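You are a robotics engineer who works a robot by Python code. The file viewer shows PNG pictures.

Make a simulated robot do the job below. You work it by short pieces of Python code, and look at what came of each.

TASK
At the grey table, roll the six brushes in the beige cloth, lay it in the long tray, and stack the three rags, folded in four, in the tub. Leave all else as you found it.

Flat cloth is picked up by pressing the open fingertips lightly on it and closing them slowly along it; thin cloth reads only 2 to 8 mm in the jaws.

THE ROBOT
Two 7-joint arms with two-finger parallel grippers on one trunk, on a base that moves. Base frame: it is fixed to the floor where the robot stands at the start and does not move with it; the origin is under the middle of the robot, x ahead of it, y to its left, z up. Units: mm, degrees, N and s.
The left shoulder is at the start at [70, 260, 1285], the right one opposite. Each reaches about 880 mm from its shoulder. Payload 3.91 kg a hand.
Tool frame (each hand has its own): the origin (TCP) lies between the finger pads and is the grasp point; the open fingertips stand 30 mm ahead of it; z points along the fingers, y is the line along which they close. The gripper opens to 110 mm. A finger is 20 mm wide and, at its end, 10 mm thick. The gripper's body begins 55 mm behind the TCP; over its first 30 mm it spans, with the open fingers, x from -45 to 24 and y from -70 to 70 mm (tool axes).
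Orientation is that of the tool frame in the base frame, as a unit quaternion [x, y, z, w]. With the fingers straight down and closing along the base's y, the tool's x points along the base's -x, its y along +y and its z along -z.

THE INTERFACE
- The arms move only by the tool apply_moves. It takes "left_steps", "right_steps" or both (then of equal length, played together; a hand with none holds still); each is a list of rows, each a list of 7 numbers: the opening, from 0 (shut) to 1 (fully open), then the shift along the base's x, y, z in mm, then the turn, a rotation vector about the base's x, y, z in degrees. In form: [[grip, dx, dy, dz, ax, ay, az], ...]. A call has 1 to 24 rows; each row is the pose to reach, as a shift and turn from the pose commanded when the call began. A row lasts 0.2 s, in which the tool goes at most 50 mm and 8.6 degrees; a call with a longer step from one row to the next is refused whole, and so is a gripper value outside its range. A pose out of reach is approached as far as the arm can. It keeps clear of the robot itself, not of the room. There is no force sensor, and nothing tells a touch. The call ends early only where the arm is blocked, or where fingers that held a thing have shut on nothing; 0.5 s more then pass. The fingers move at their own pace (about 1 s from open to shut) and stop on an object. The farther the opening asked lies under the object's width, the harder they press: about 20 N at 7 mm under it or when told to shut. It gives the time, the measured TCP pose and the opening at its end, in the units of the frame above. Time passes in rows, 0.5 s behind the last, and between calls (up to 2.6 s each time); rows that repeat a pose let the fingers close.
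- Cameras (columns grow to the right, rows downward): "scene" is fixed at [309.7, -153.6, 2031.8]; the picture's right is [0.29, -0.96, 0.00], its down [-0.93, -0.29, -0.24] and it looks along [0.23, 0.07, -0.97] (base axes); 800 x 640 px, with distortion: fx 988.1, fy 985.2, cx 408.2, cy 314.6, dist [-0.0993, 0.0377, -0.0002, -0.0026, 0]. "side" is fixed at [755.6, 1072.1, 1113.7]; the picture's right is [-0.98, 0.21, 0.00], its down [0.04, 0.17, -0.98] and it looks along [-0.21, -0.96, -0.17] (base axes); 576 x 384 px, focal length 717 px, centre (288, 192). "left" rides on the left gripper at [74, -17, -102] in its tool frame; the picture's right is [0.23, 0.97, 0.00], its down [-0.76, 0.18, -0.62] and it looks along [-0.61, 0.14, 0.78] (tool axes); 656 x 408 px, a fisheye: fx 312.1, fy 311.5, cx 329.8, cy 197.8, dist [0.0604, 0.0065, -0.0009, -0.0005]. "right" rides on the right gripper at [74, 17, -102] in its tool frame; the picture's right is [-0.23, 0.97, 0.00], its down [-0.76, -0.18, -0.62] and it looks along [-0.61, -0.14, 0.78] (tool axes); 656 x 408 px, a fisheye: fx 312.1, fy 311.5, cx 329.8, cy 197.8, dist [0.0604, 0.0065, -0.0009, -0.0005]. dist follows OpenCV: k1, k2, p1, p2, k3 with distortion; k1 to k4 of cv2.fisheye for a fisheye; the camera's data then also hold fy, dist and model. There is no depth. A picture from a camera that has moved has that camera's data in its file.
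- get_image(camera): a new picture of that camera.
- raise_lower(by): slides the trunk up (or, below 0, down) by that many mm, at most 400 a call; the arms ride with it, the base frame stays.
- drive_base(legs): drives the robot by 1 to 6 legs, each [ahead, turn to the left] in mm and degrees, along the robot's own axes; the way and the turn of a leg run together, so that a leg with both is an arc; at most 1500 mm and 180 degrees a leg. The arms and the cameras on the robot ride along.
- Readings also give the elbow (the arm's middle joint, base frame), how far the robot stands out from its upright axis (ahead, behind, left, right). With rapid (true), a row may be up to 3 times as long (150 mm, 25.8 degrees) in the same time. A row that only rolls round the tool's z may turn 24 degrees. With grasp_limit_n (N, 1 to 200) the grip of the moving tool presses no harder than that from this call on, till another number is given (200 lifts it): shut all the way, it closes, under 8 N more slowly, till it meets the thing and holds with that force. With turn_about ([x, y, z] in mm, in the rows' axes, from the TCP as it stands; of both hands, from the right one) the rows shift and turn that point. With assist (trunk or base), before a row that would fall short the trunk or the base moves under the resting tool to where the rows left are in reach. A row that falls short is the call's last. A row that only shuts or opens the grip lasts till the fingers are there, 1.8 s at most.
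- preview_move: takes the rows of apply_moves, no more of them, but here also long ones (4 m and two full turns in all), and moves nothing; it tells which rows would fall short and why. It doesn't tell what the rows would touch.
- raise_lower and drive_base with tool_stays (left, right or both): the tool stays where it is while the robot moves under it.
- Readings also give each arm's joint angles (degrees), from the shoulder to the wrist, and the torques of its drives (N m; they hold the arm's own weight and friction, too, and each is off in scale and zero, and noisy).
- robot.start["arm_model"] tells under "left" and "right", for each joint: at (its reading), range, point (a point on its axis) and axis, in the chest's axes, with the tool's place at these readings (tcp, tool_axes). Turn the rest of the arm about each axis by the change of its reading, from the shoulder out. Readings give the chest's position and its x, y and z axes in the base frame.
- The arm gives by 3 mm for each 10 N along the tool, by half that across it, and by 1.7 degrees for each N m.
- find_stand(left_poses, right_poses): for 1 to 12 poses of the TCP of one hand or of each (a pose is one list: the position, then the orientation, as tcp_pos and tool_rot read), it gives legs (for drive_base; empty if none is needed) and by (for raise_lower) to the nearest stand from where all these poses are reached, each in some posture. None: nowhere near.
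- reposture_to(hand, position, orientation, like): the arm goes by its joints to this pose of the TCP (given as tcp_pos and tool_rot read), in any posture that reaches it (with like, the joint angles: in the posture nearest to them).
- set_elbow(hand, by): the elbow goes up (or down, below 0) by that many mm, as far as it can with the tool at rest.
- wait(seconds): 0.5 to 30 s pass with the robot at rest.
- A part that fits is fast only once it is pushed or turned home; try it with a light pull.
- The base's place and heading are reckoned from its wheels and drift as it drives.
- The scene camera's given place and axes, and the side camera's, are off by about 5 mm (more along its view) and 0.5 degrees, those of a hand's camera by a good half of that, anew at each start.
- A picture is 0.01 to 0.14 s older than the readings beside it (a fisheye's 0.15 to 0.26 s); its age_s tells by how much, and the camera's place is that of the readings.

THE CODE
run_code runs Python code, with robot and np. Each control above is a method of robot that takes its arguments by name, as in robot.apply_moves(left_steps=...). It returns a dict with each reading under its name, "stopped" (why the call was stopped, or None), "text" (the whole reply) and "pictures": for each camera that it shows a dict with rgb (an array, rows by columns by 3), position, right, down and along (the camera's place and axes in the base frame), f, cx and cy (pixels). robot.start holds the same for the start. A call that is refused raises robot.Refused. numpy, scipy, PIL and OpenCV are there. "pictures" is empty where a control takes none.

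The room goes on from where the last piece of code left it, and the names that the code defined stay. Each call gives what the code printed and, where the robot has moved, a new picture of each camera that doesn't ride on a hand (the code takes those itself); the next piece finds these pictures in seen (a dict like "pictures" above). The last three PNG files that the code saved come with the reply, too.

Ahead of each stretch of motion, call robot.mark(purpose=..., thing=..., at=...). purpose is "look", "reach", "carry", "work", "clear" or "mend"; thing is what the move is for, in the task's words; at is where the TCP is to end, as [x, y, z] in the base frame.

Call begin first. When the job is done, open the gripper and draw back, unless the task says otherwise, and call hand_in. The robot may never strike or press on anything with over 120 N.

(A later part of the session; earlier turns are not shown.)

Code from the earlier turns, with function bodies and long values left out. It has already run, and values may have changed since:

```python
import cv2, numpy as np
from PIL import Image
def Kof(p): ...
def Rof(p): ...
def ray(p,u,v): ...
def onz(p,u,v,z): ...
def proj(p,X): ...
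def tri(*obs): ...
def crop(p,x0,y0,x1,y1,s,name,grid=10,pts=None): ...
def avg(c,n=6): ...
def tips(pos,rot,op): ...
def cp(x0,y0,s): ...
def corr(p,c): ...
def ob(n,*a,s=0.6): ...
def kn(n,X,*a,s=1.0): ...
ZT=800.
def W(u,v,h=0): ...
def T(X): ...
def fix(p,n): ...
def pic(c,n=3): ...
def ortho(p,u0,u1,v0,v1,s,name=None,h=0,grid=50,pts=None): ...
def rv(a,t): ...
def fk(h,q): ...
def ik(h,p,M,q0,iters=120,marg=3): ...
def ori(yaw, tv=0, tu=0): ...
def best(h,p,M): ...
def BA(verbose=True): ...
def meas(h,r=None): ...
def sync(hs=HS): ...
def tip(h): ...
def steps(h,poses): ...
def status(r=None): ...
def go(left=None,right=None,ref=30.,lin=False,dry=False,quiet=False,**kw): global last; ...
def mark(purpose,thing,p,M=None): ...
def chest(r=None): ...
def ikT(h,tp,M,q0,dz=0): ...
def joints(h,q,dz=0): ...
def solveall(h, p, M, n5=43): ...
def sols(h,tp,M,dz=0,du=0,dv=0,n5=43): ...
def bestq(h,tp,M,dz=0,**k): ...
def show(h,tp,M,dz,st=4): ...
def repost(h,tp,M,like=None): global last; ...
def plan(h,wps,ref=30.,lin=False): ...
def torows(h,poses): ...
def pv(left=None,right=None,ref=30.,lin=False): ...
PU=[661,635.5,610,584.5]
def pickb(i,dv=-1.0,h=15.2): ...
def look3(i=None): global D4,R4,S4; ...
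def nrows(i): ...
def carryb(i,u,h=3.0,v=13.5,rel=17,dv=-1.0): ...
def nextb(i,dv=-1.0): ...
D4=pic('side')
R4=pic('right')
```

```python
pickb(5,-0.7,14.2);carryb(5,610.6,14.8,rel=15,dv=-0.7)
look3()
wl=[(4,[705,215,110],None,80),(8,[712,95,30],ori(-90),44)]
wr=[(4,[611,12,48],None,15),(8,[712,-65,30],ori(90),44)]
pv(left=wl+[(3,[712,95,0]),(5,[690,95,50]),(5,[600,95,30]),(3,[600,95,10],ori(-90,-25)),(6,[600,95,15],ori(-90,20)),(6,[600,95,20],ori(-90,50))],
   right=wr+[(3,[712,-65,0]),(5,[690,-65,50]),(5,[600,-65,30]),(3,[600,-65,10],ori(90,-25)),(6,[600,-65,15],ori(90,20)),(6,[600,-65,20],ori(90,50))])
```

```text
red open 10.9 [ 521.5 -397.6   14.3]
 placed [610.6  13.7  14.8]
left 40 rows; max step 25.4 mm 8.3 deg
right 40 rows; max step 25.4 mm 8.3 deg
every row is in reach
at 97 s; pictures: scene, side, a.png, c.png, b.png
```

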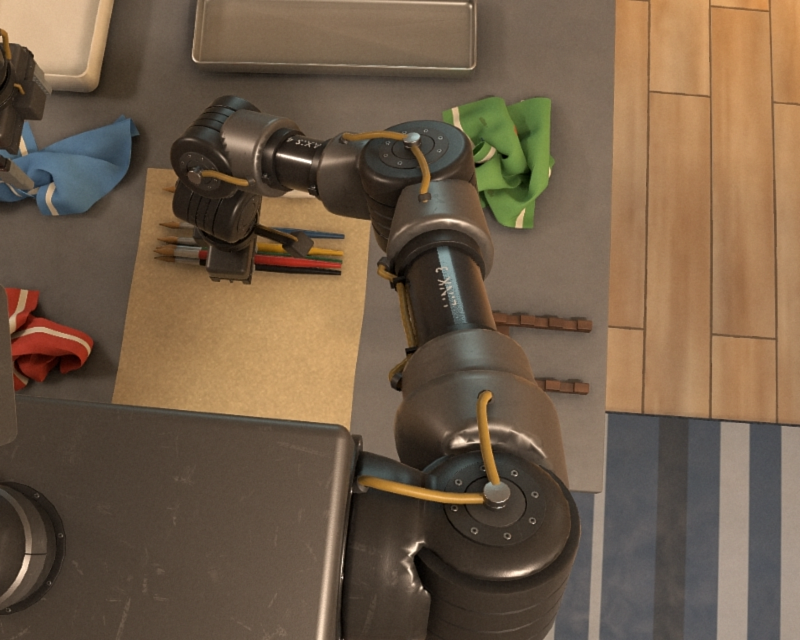

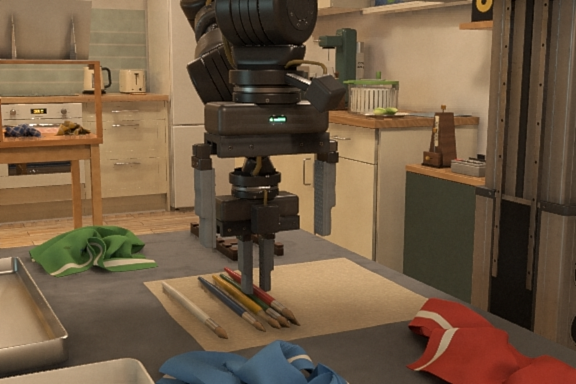

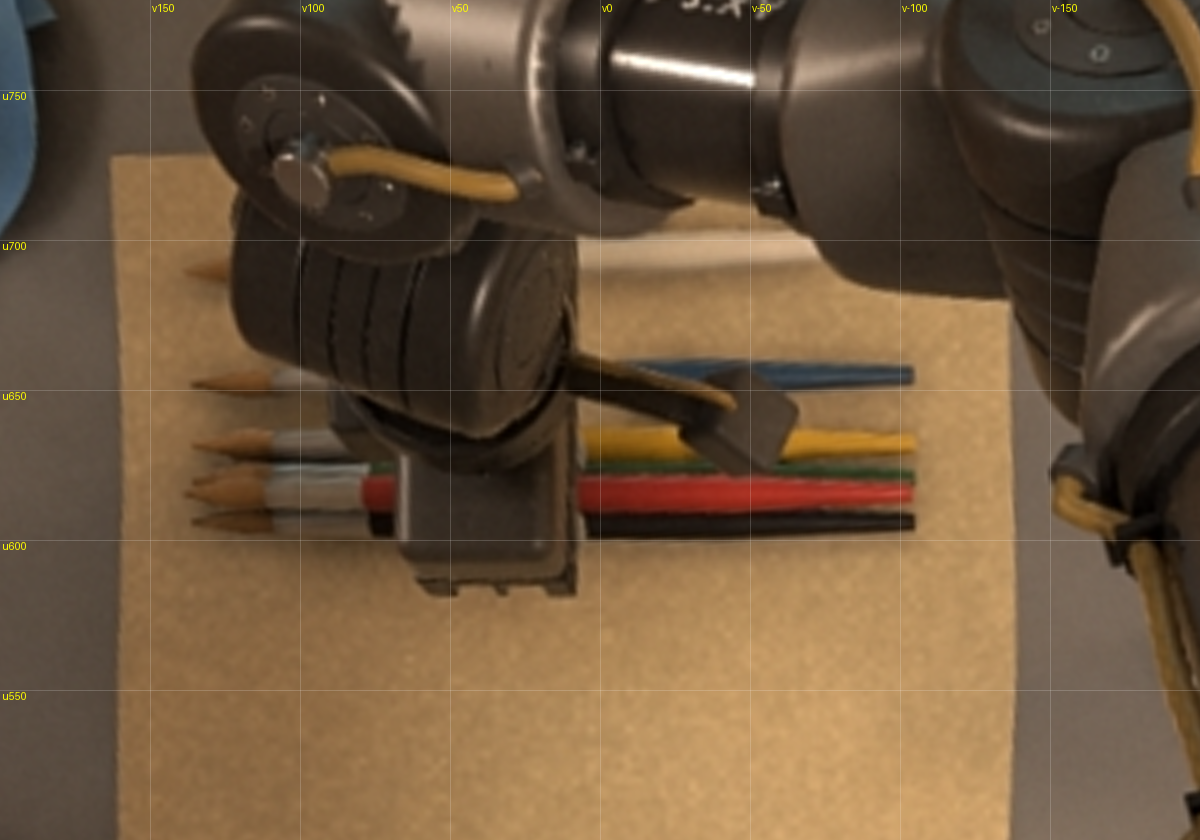

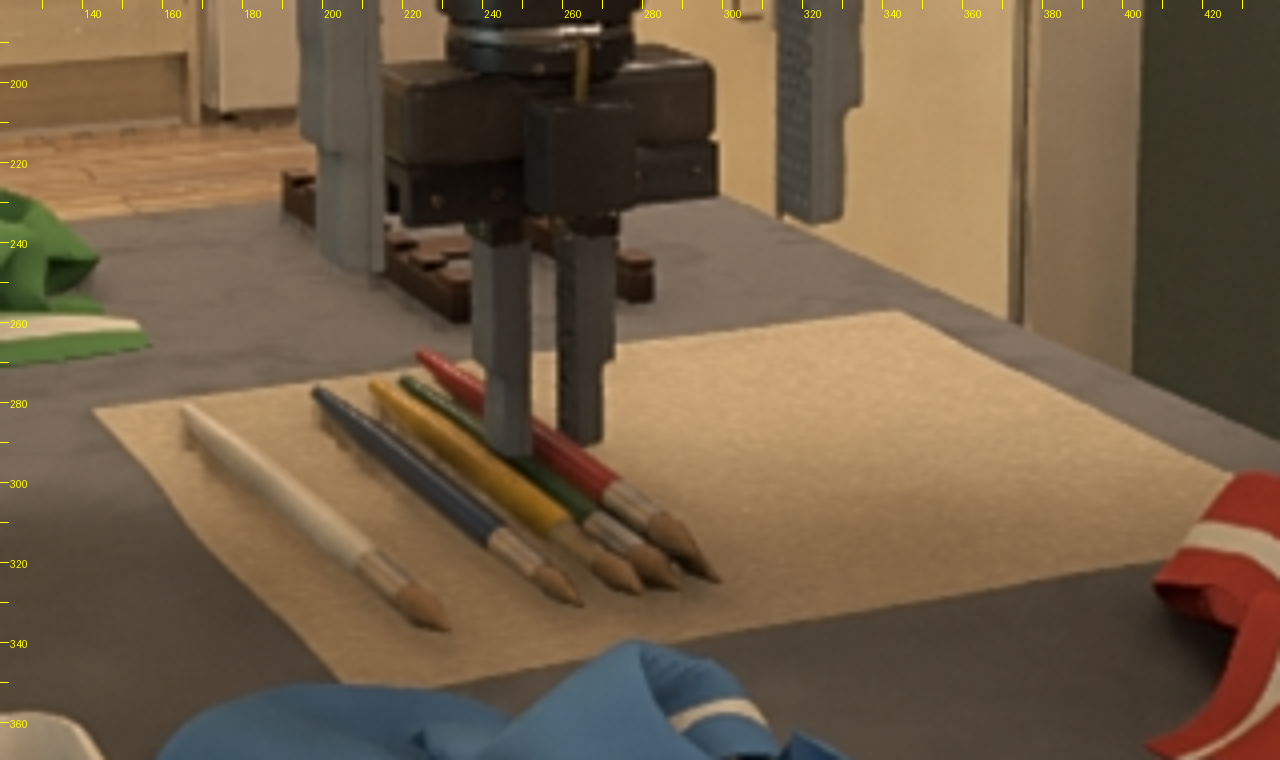

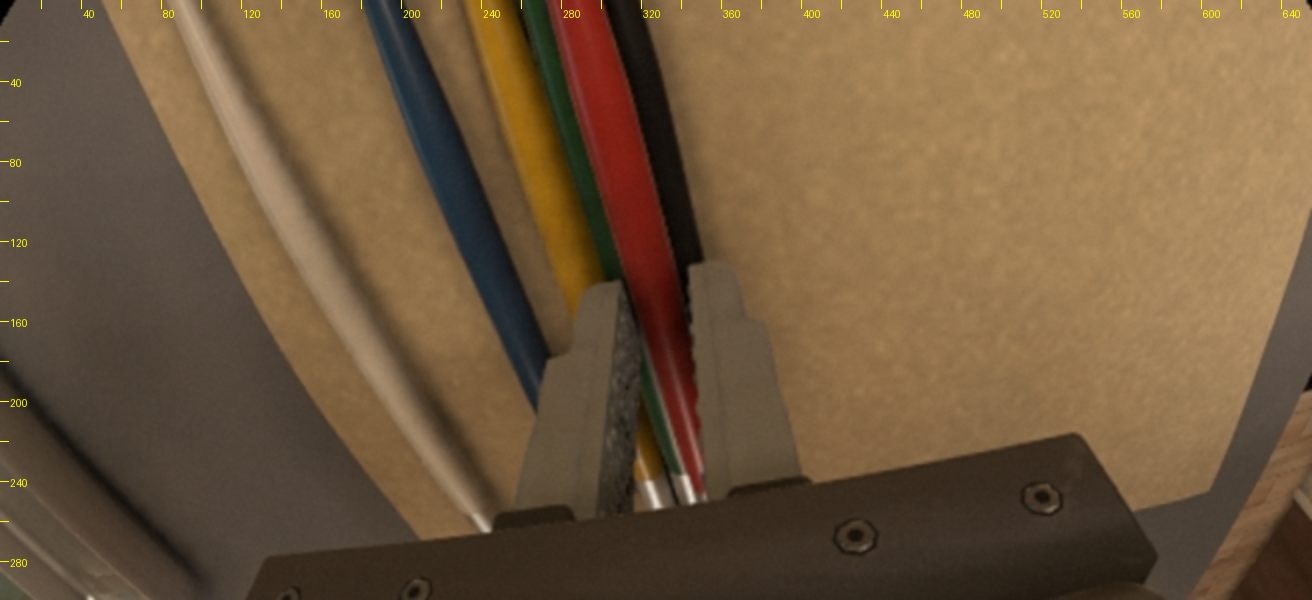

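```python
mark('mend','brushes, pushed together',[612.5,19,3.5],ori(90))
go(right=[(3,[611,14,36]),(4,[648.5,19,33],None,110),(1,),(3,[648.5,19,3.5]),(1,),(2,[648.5,19,3.5],None,104),(12,[612.5,19,3.5],None,59.5),(1,)],lin=True)
look3()
```

```text
left tip [699.9 260.2 149.9] err [-0.1  0.2 -0.1] rot err 0.1 open 110.0 q [  77.   35. -103.   94.  -70.  -12.   59.] elbow [588. 448. 524.]
right tip [612.2  18.8   3.6] err [-0.3 -0.2  0.1] rot err 0.2 open 59.3 q [  55.   -6. -103.   62.  -65.  -26.   67.] elbow [ 574. -195.  388.]
t 102.5 chest z 1411.8 stopped None
at 102 s; pictures: scene, side, a.png, c.png, b.png
```

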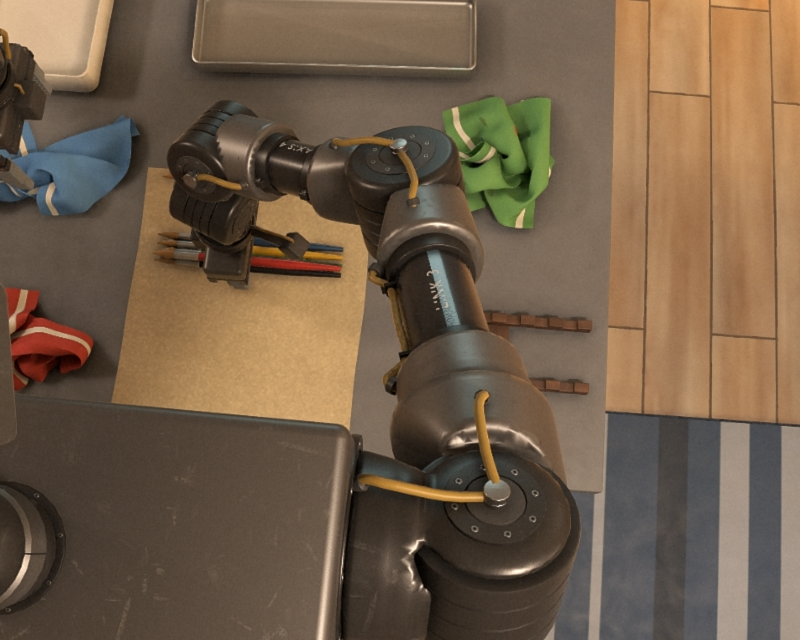

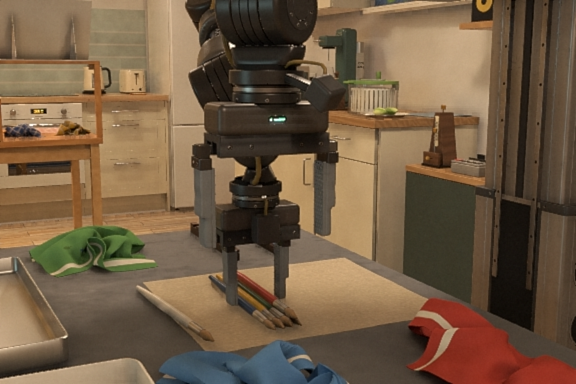

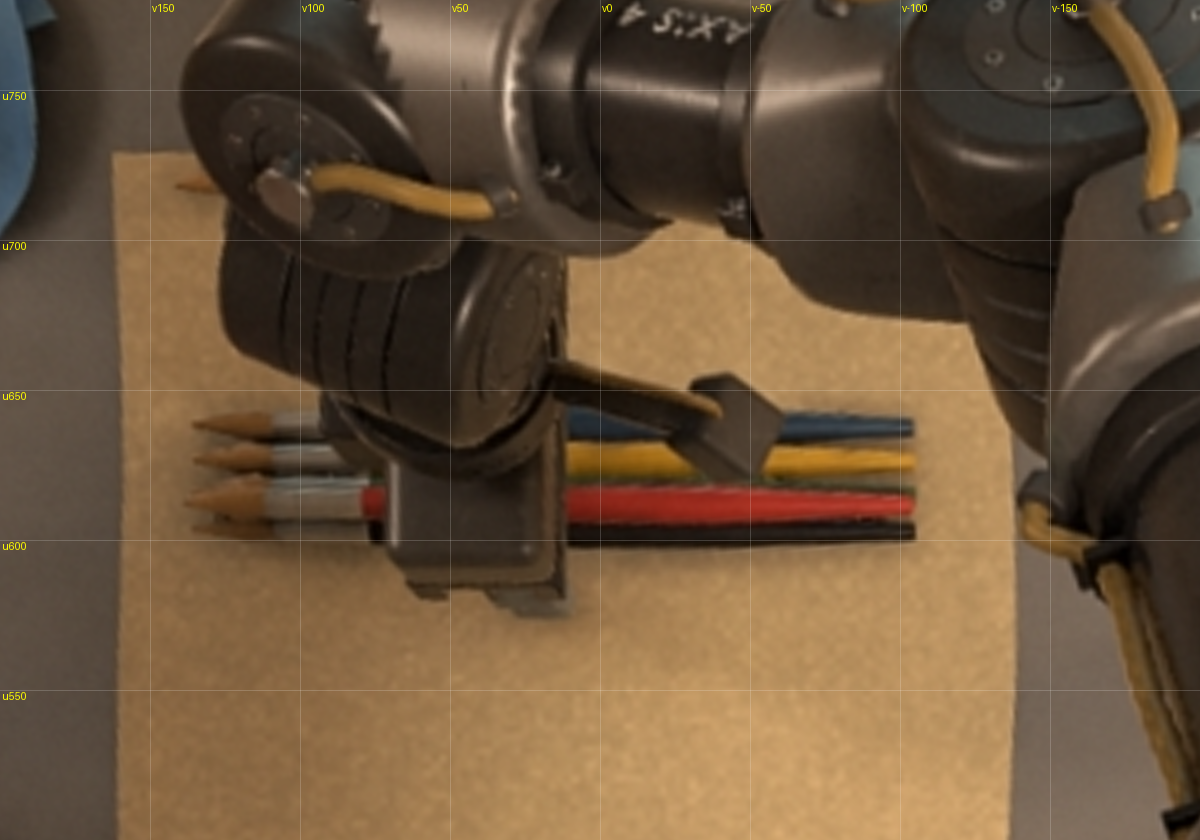

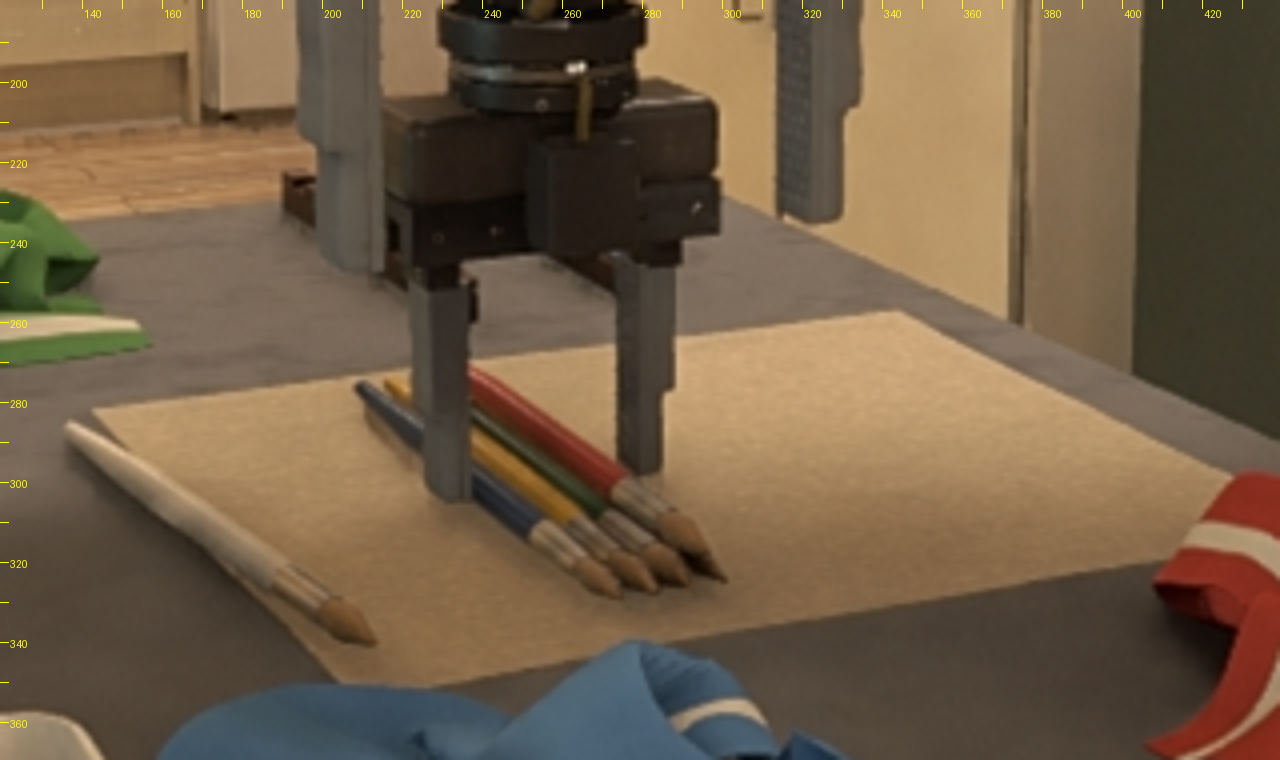

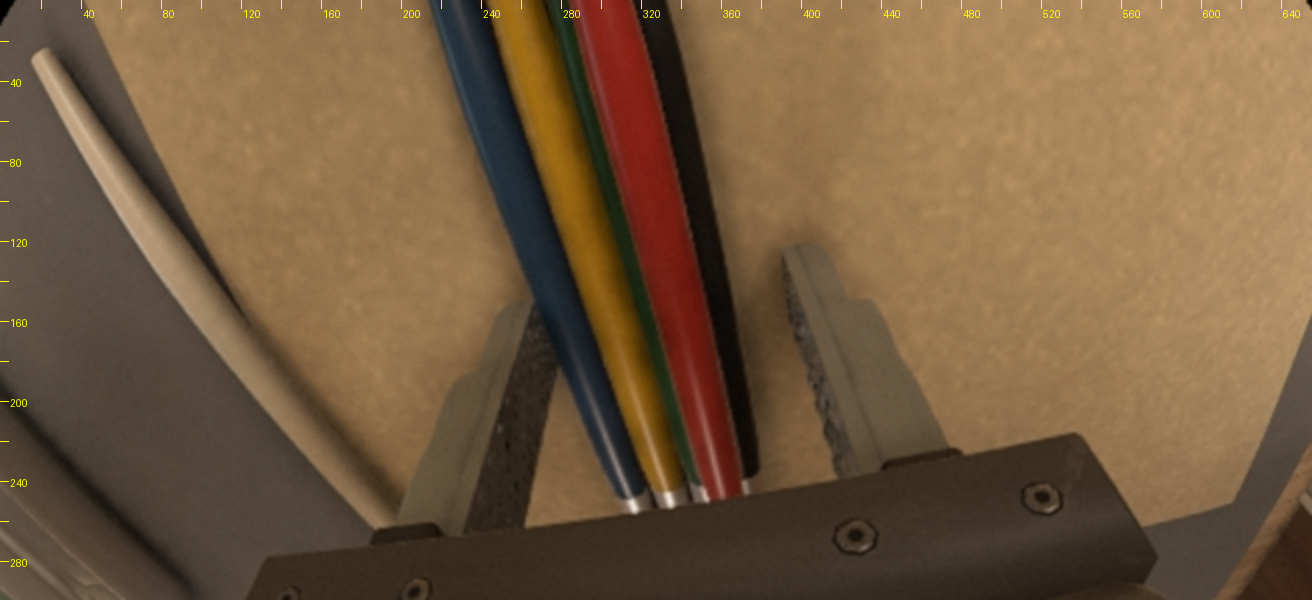

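```python
Dp=D4;Rp=R4
S4=pic('scene');D4=pic('side');R4=pic('right');L4=pic('left')
print(robot.get_image(camera='side').get('t'))
crop(D4,120,250,320,360,7,'c.png')
crop(np.vstack([Rp['rgb'][:280,:260],R4['rgb'][:280,:260]]),0,0,260,560,2,'b.png')
crop(L4,200,100,460,280,5,'a.png')
```

```text
None
at 102 s; pictures: c.png, b.png, a.png
```

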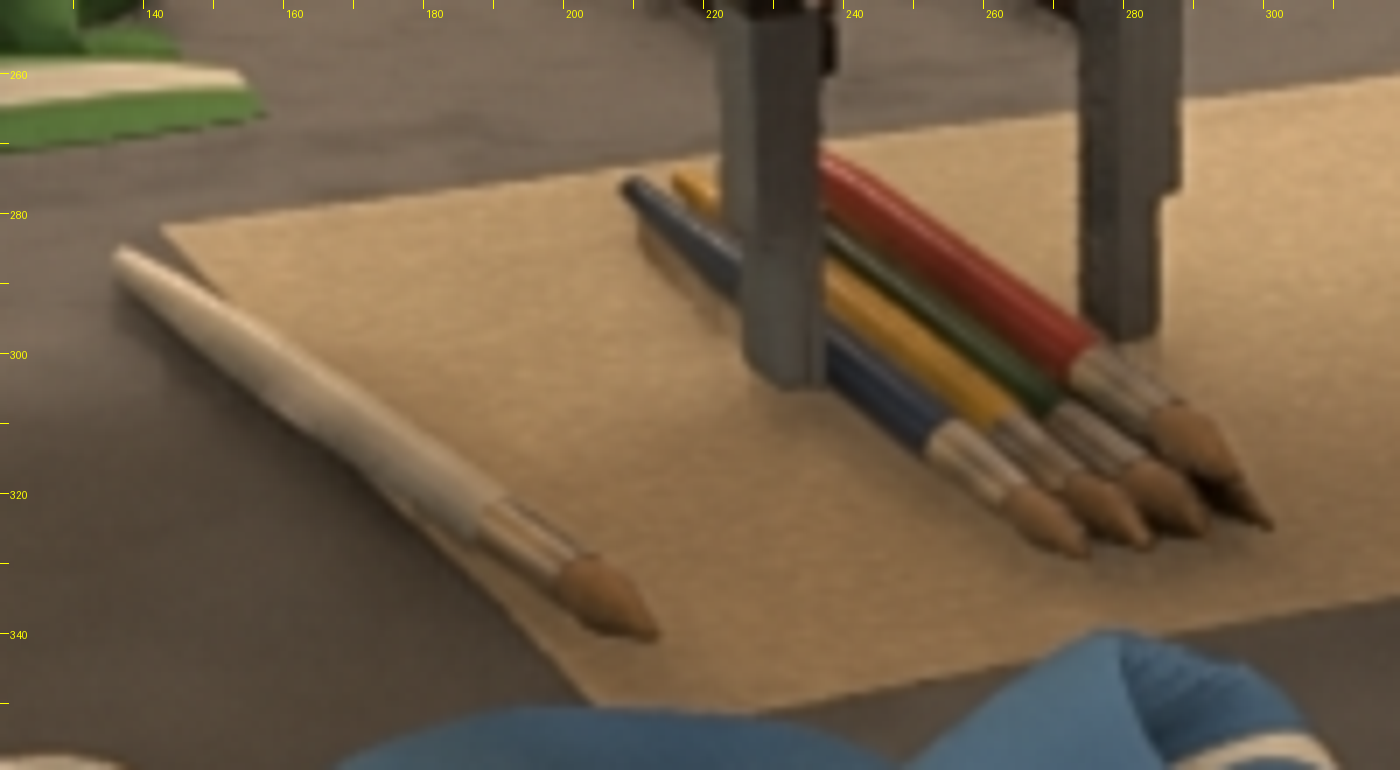

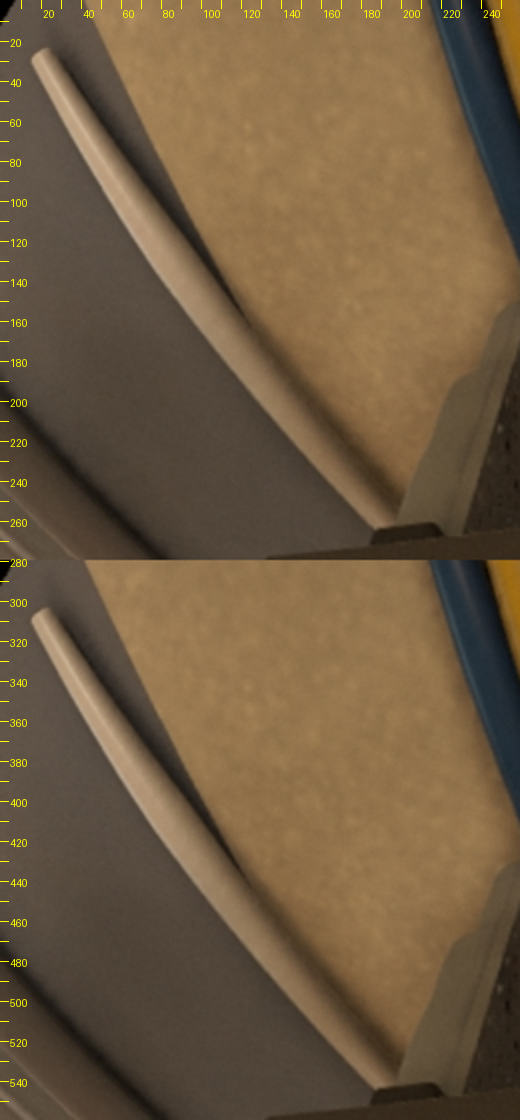

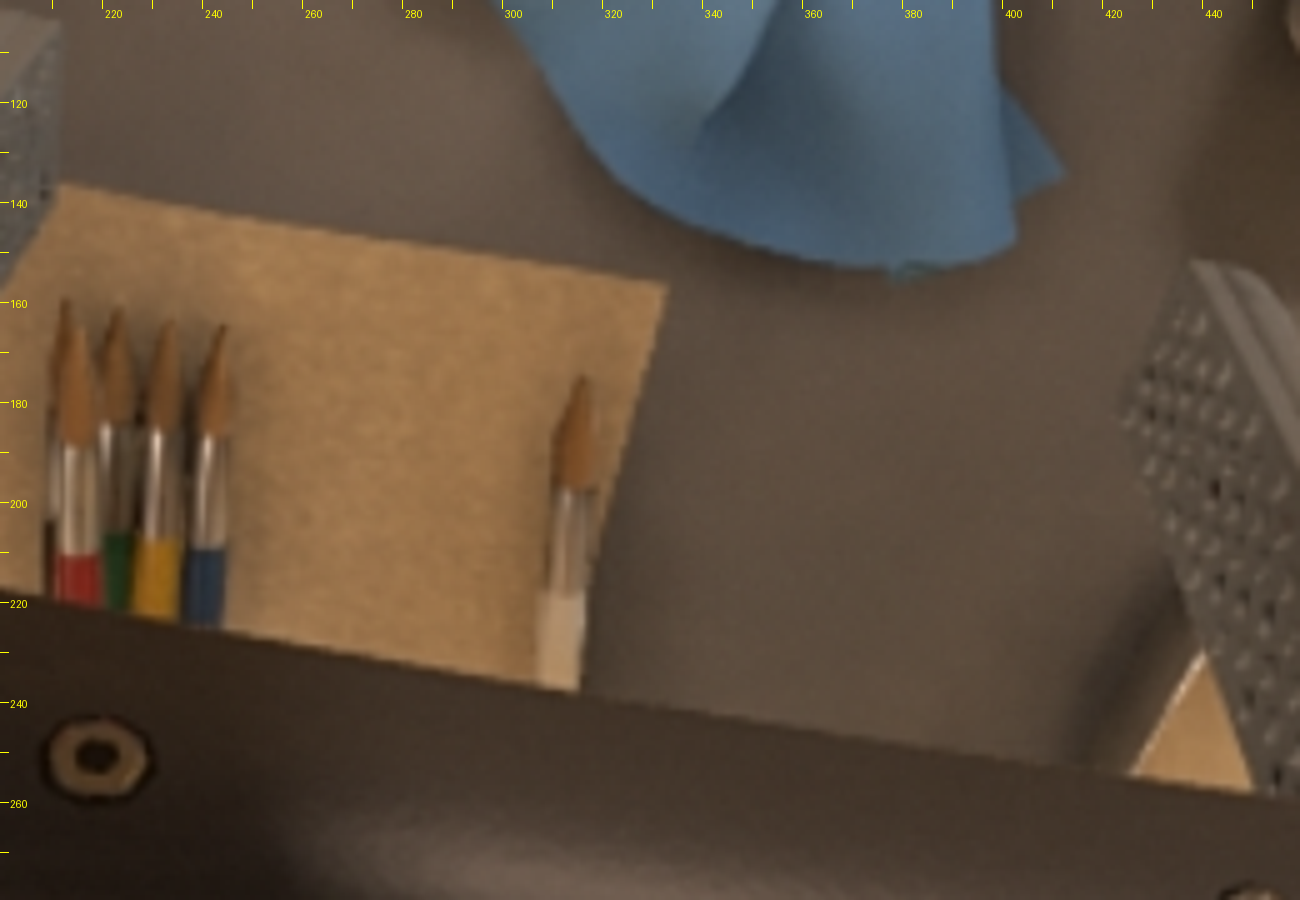

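```python
cD=cp(120,250,7);cL=cp(200,100,5)
a=T(tri((L4,*cL(582,375)),(D4,*cD(659,637)))[0]); b=T(tri((R4,20,13),(D4,*cD(120,254)))[0]); print(a,b)
b=T(onz(R4,20,27,ZT+6));b2=T(onz(D4,*cD(120,254),ZT+6));a2=T(onz(L4,*cL(582,375),ZT+7));f=T(onz(L4,*cL(562,595),ZT+7)); print(b,b2,a2,f)
m=T(onz(R4,118,173,ZT+6.5));print(m)
ortho(R4,650,780,-150,170,4,'a.png',h=6.5,grid=10)
```

```text
[716.  141.4   5. ] [ 746.2 -105.5    2.6]
[743.5 -97.    6. ] [ 748.7 -101.1    6. ] [714.5 143.8   7. ] [722.9  80.4   7. ]
[731.9  -1.5   6.5]
at 102 s; pictures: a.png
```

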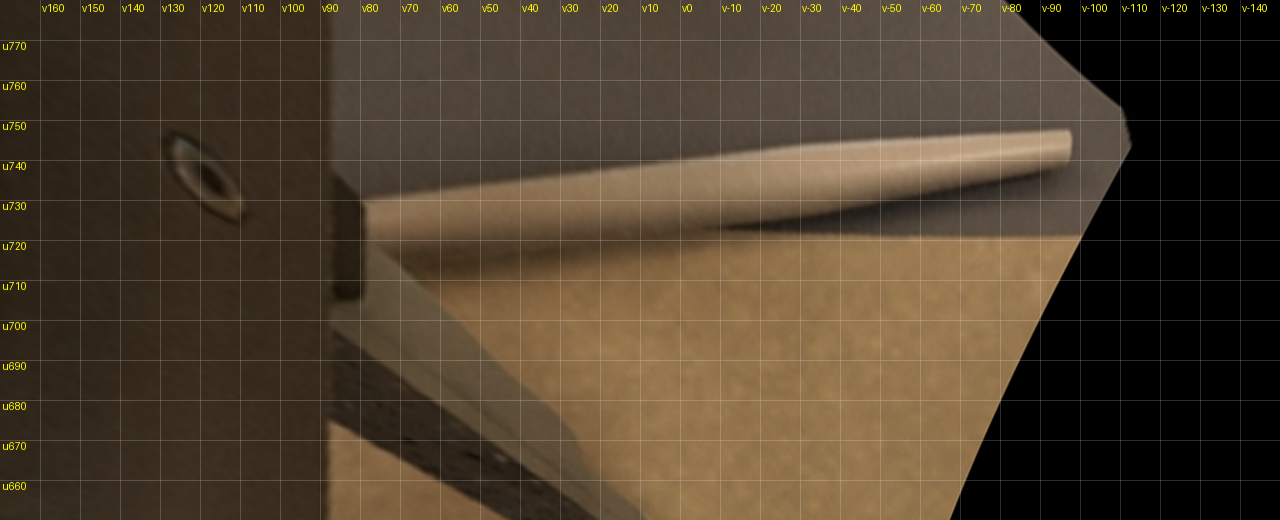

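```python
mark('mend','white brush',[729.7,21,2],ori(97))
go(right=[(1,None,None,64),(3,[613,19,34]),(5,[729.7,21,26],ori(96.8),30),(3,[729.7,21,2.0]),(1,),(3,None,None,4),(1,)],grasp_limit_n=9)
look3()
```

```text
left tip [699.9 260.2 150. ] err [-0.1  0.2  0. ] rot err 0.1 open 110.0 q [  77.   35. -103.   95.  -70.  -12.   59.] elbow [588. 449. 524.]
right tip [729.3  20.4   2.3] err [-0.4 -0.6  0.3] rot err 0.3 open 10.9 q [ 43. -14. -42.  27. -44. -62. -16.] elbow [ 537. -153.  359.]
t 109.3 chest z 1411.3 stopped None
at 109 s; pictures: scene, side, a.png, c.png, b.png
```

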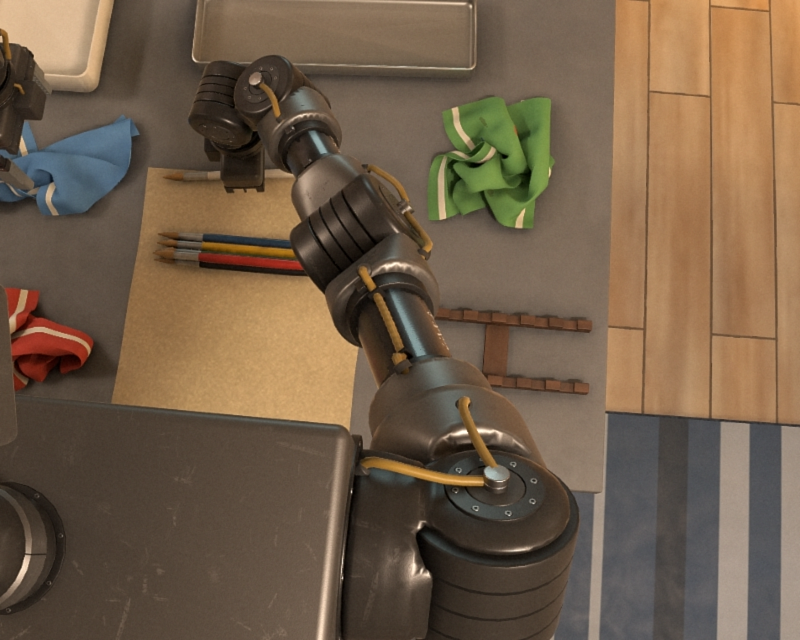

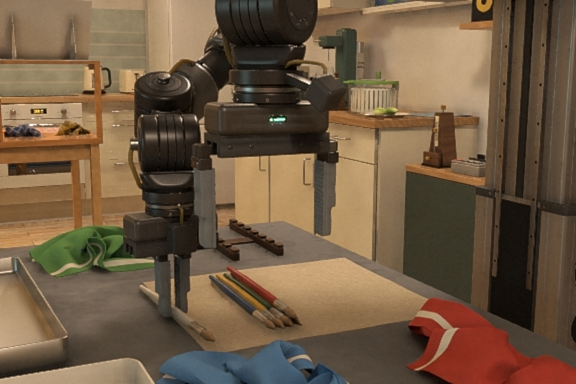

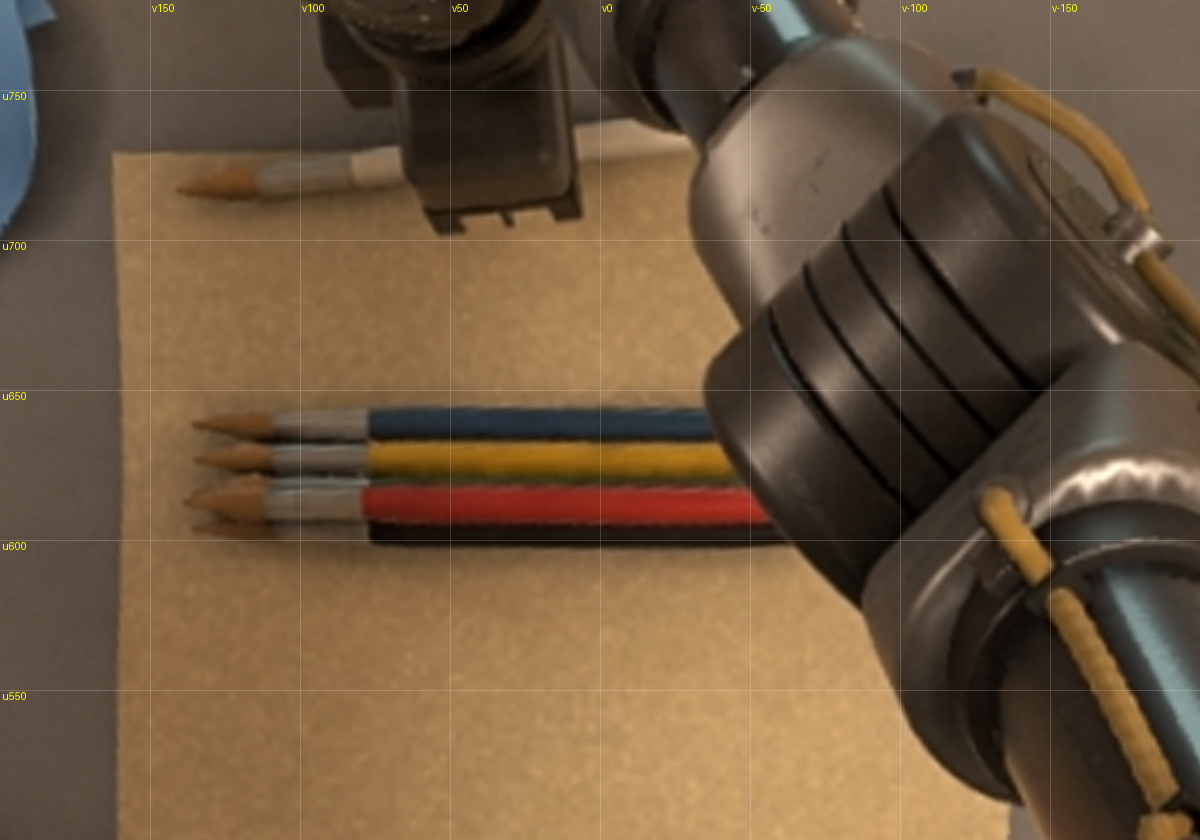

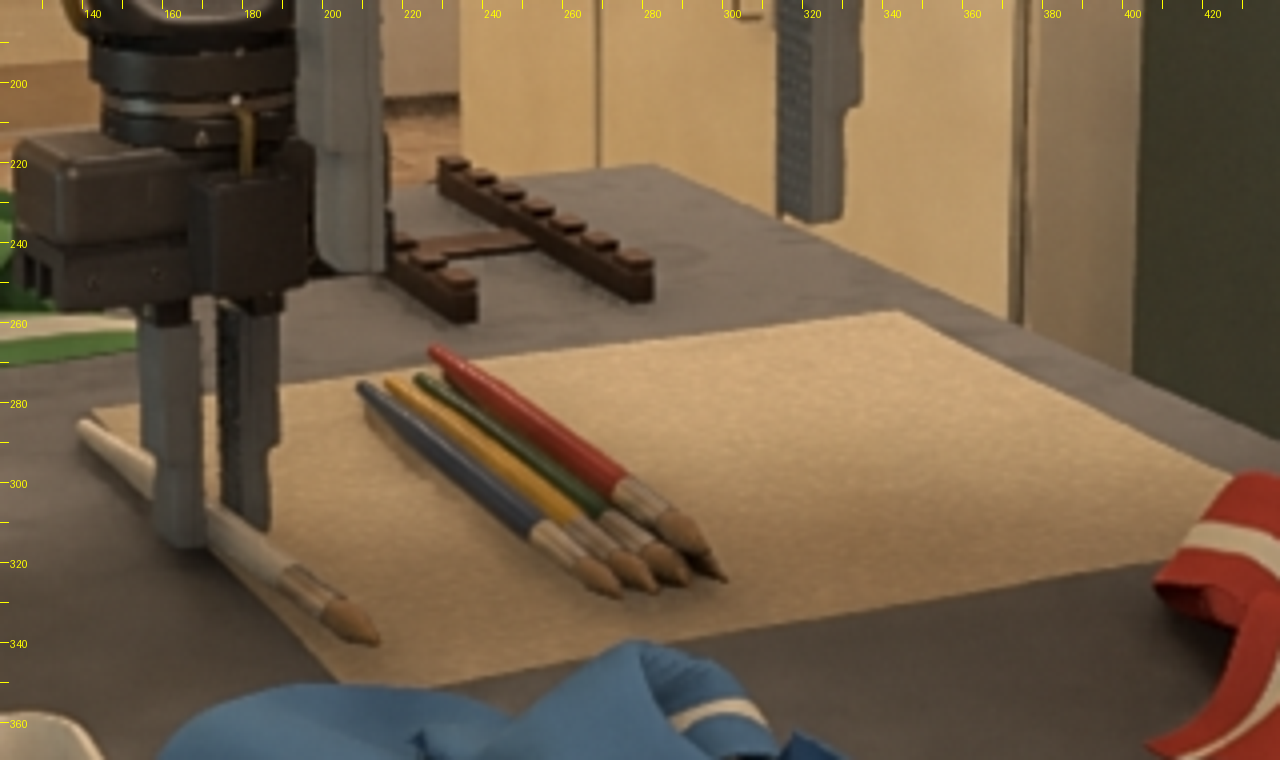

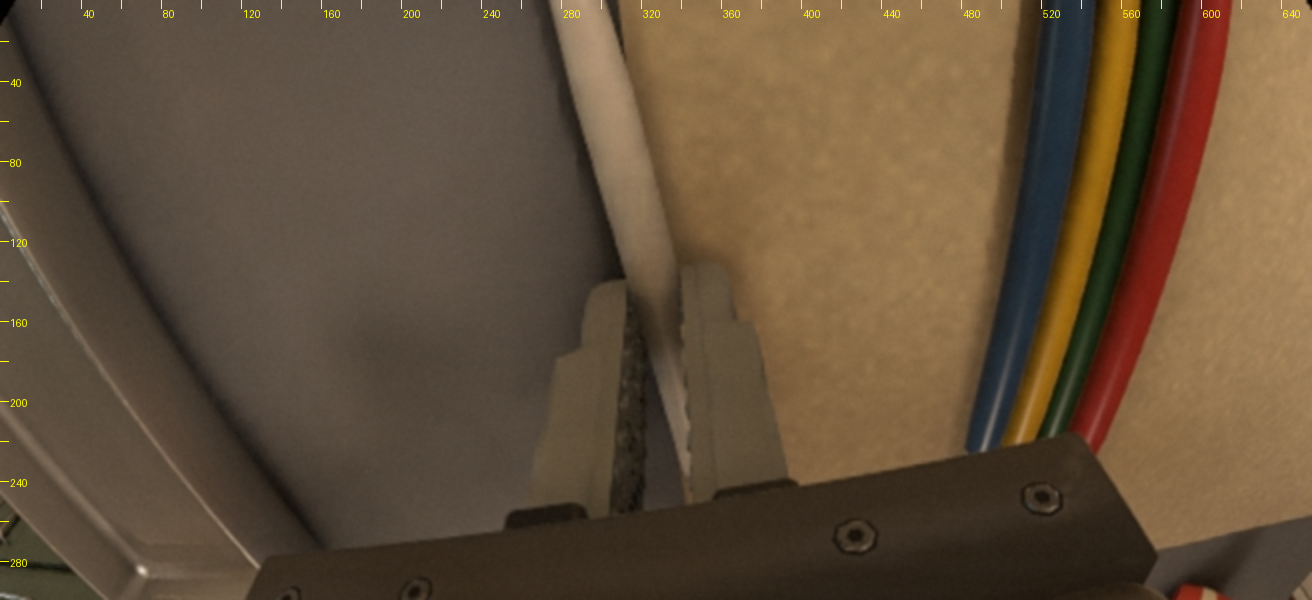

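```python
mark('mend','white brush',[661.5,12.5,2.3],ori(90))
go(right=[(3,[722,20,13]),(5,[662,12.5,11],ori(90)),(2,[661.5,12.5,2.2]),(1,),(2,None,None,16),(1,)])
look3()
```

```text
left tip [699.9 260.2 149.9] err [-0.1  0.2 -0.1] rot err 0.1 open 110.0 q [  77.   35. -103.   95.  -70.  -12.   59.] elbow [588. 449. 524.]
right tip [661.8  12.1   2.3] err [ 0.3 -0.4  0.1] rot err 0.3 open 16.0 q [ 30.  -8. -39.  53. -58. -75.   4.] elbow [ 480. -190.  297.]
t 112.4 chest z 1411.2 stopped None
at 112 s; pictures: scene, side, a.png, c.png, b.png
```

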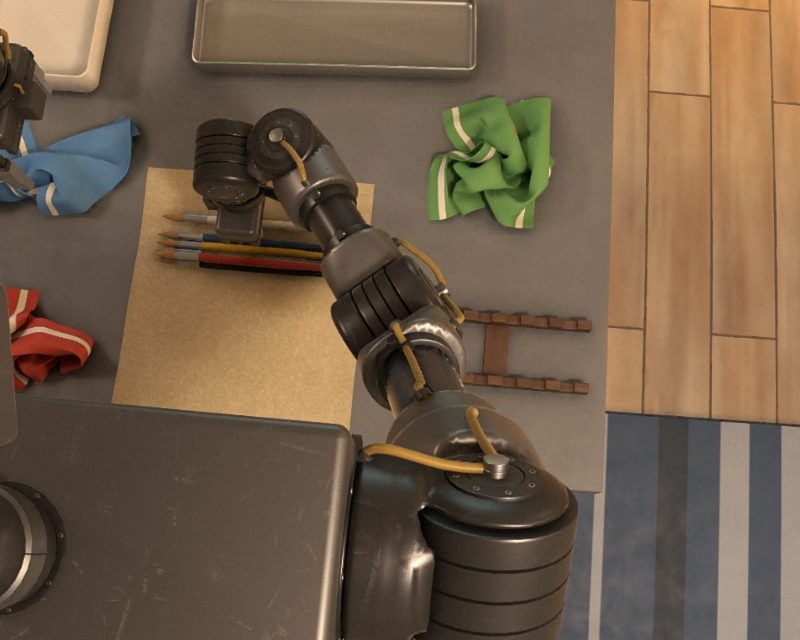

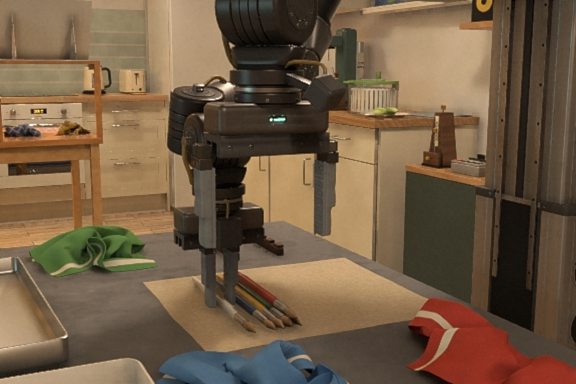

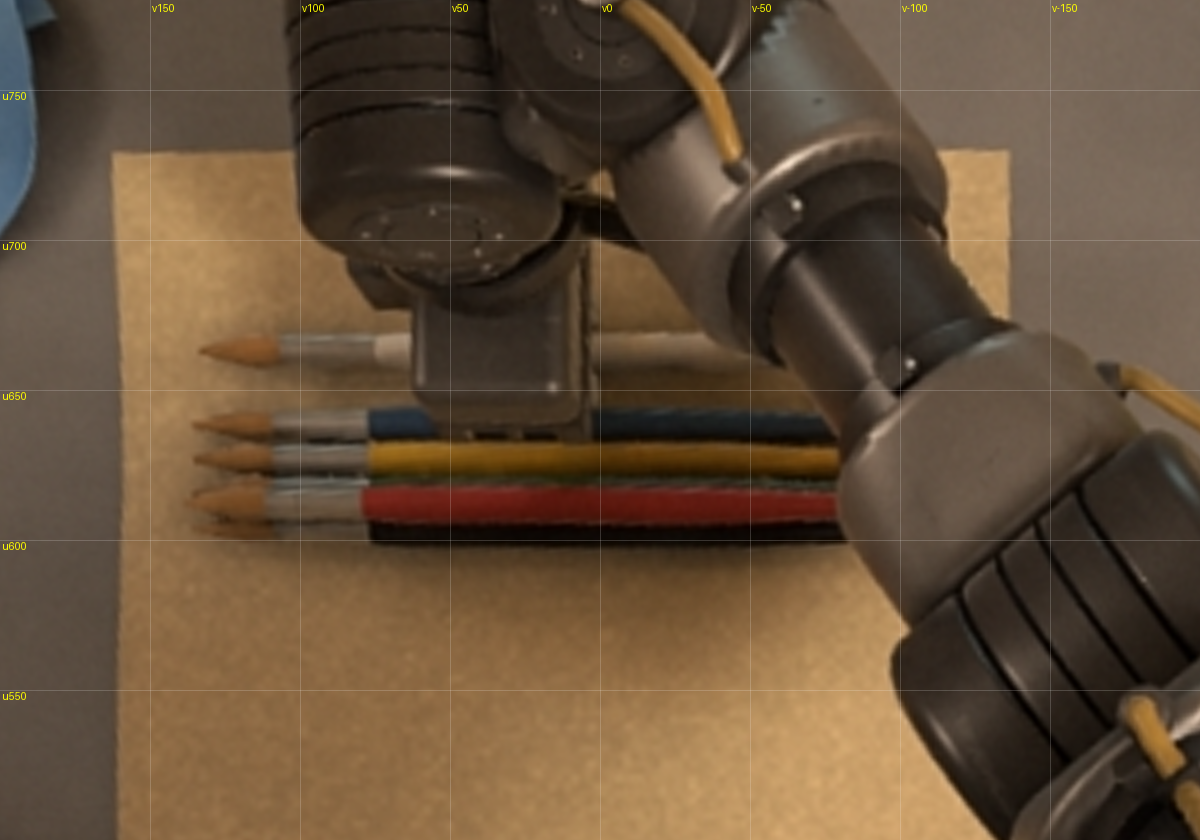

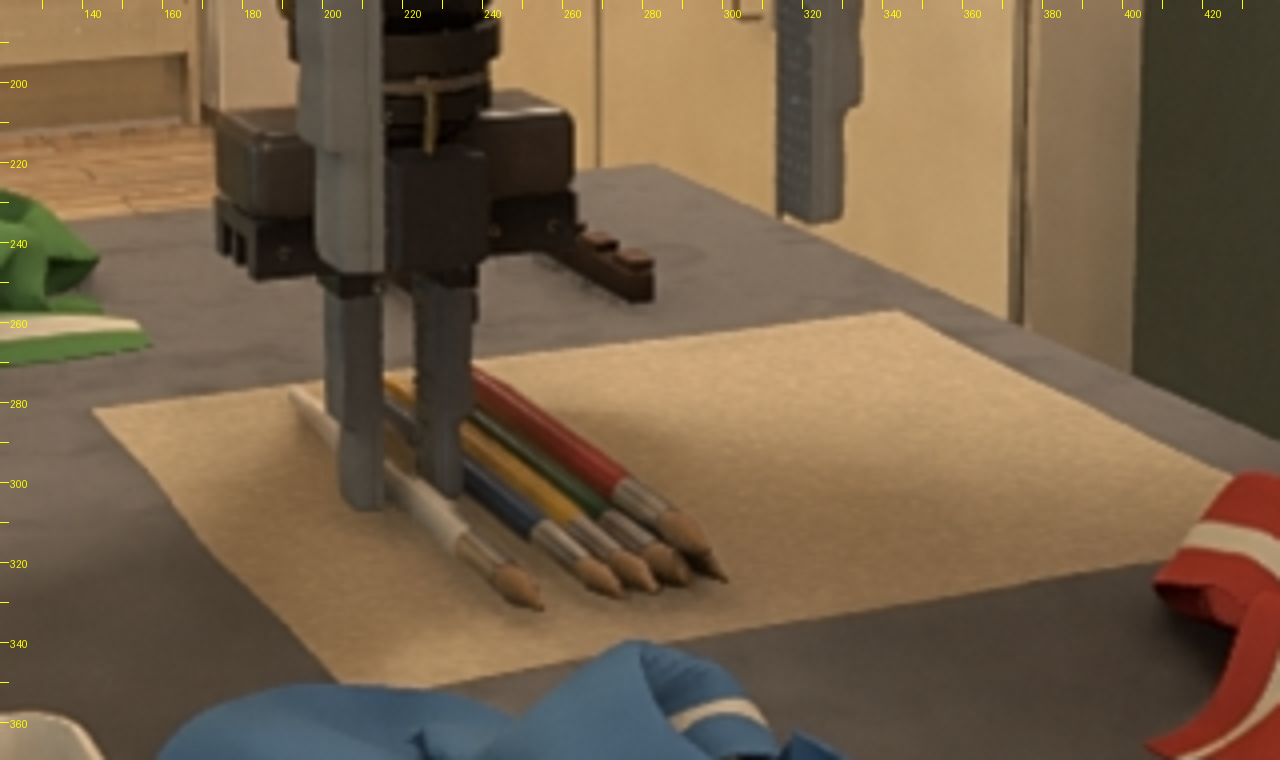

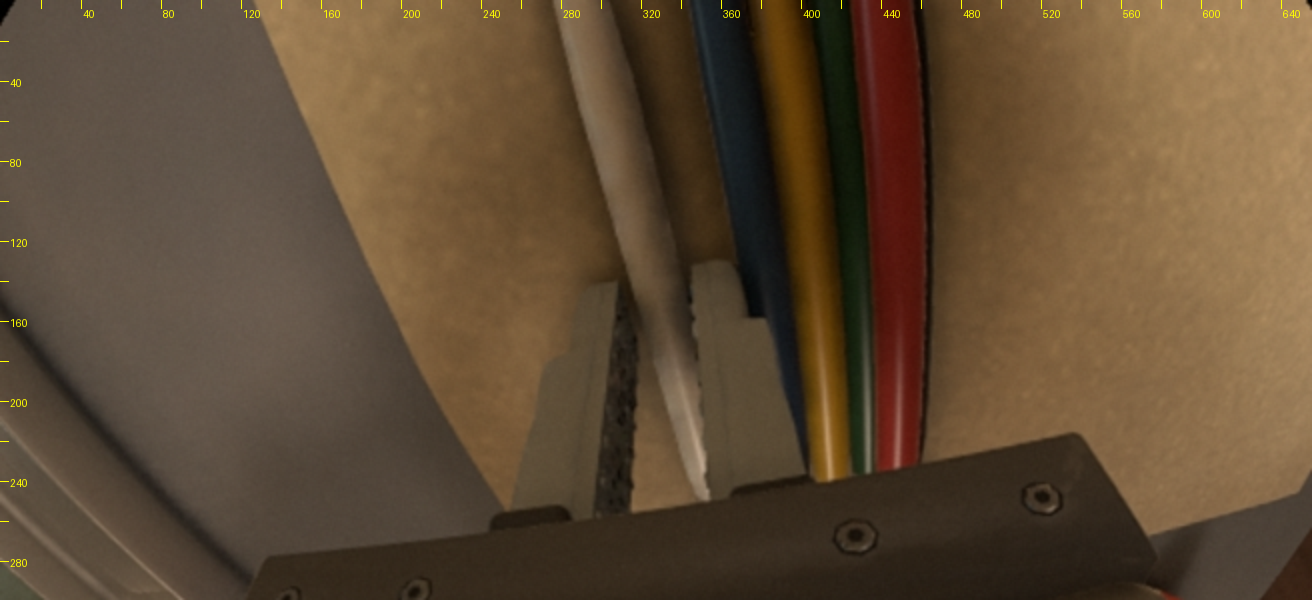

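```python
VL,VR=88,-60
def seqs(v,y): return [(3,[712,v,0]),(5,[690,v,50]),(5,[600,v,30]),(4,[610,v,10],ori(y,-25)),(6,[610,v,15],ori(y,20)),(5,[610,v,20],ori(y,50)),(10,[610,v,10],ori(y,-25))]
wl=[(4,[705,215,110],None,80),(8,[708,VL,25],ori(-90),32)]
wr=[(4,[661.5,12,30]),(8,[708,VR,25],ori(90),32)]
pv(left=wl+seqs(VL,-90),right=wr+seqs(VR,90))
```

```text
left 50 rows; max step 25.4 mm 7.5 deg
right 50 rows; max step 25.4 mm 7.5 deg
every row is in reach
at 112 s; pictures: scene, side
```

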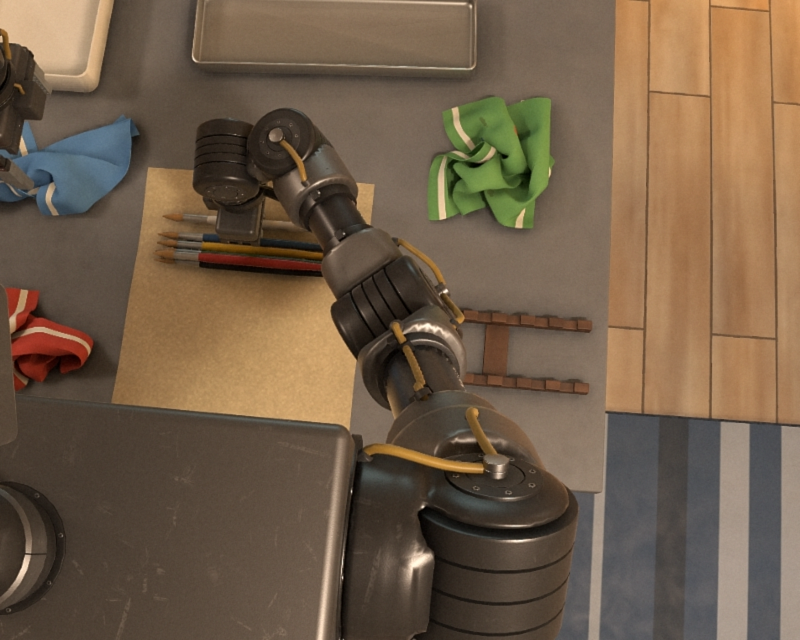

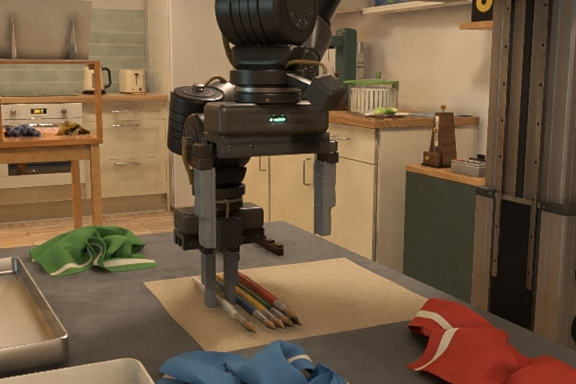

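```python
mark('reach','beige cloth, far edge',[708,VR,0],ori(90))
go(left=[(4,[705,215,115],None,80),(8,[708,VL,14],ori(-90),30)],right=[(4,[661.5,12,30]),(8,[708,VR,14],ori(90),30)])
def look4(tag=''):
    global S4,D4,R4,L4
    S4=pic('scene');D4=pic('side');R4=pic('right');L4=pic('left')
    crop(D4,120,190,440,370,4,'c.png')
    crop(np.vstack([L4['rgb'][:290],R4['rgb'][:290]]),0,0,656,580,2,'b.png',grid=20)
look4()
im=np.hstack([ortho(L4,640,760,20,200,4,h=1),ortho(R4,640,760,-160,20,4,h=1)]);Image.fromarray(im).save('a.png')
```

```text
left tip [707.2  88.1  14.6] err [-0.8  0.1  0.6] rot err 0.3 open 30.0 q [  62.    6. -106.   60.  -60.  -15.   54.] elbow [605. 262. 423.]
right tip [707.6 -60.6  14.6] err [-0.4 -0.6  0.6] rot err 0.1 open 30.8 q [ 33.  -3. -30.  53. -64. -75.   1.] elbow [ 500. -229.  305.]
t 115.7 chest z 1411.2 stopped None
at 116 s; pictures: scene, side, c.png, b.png, a.png
```

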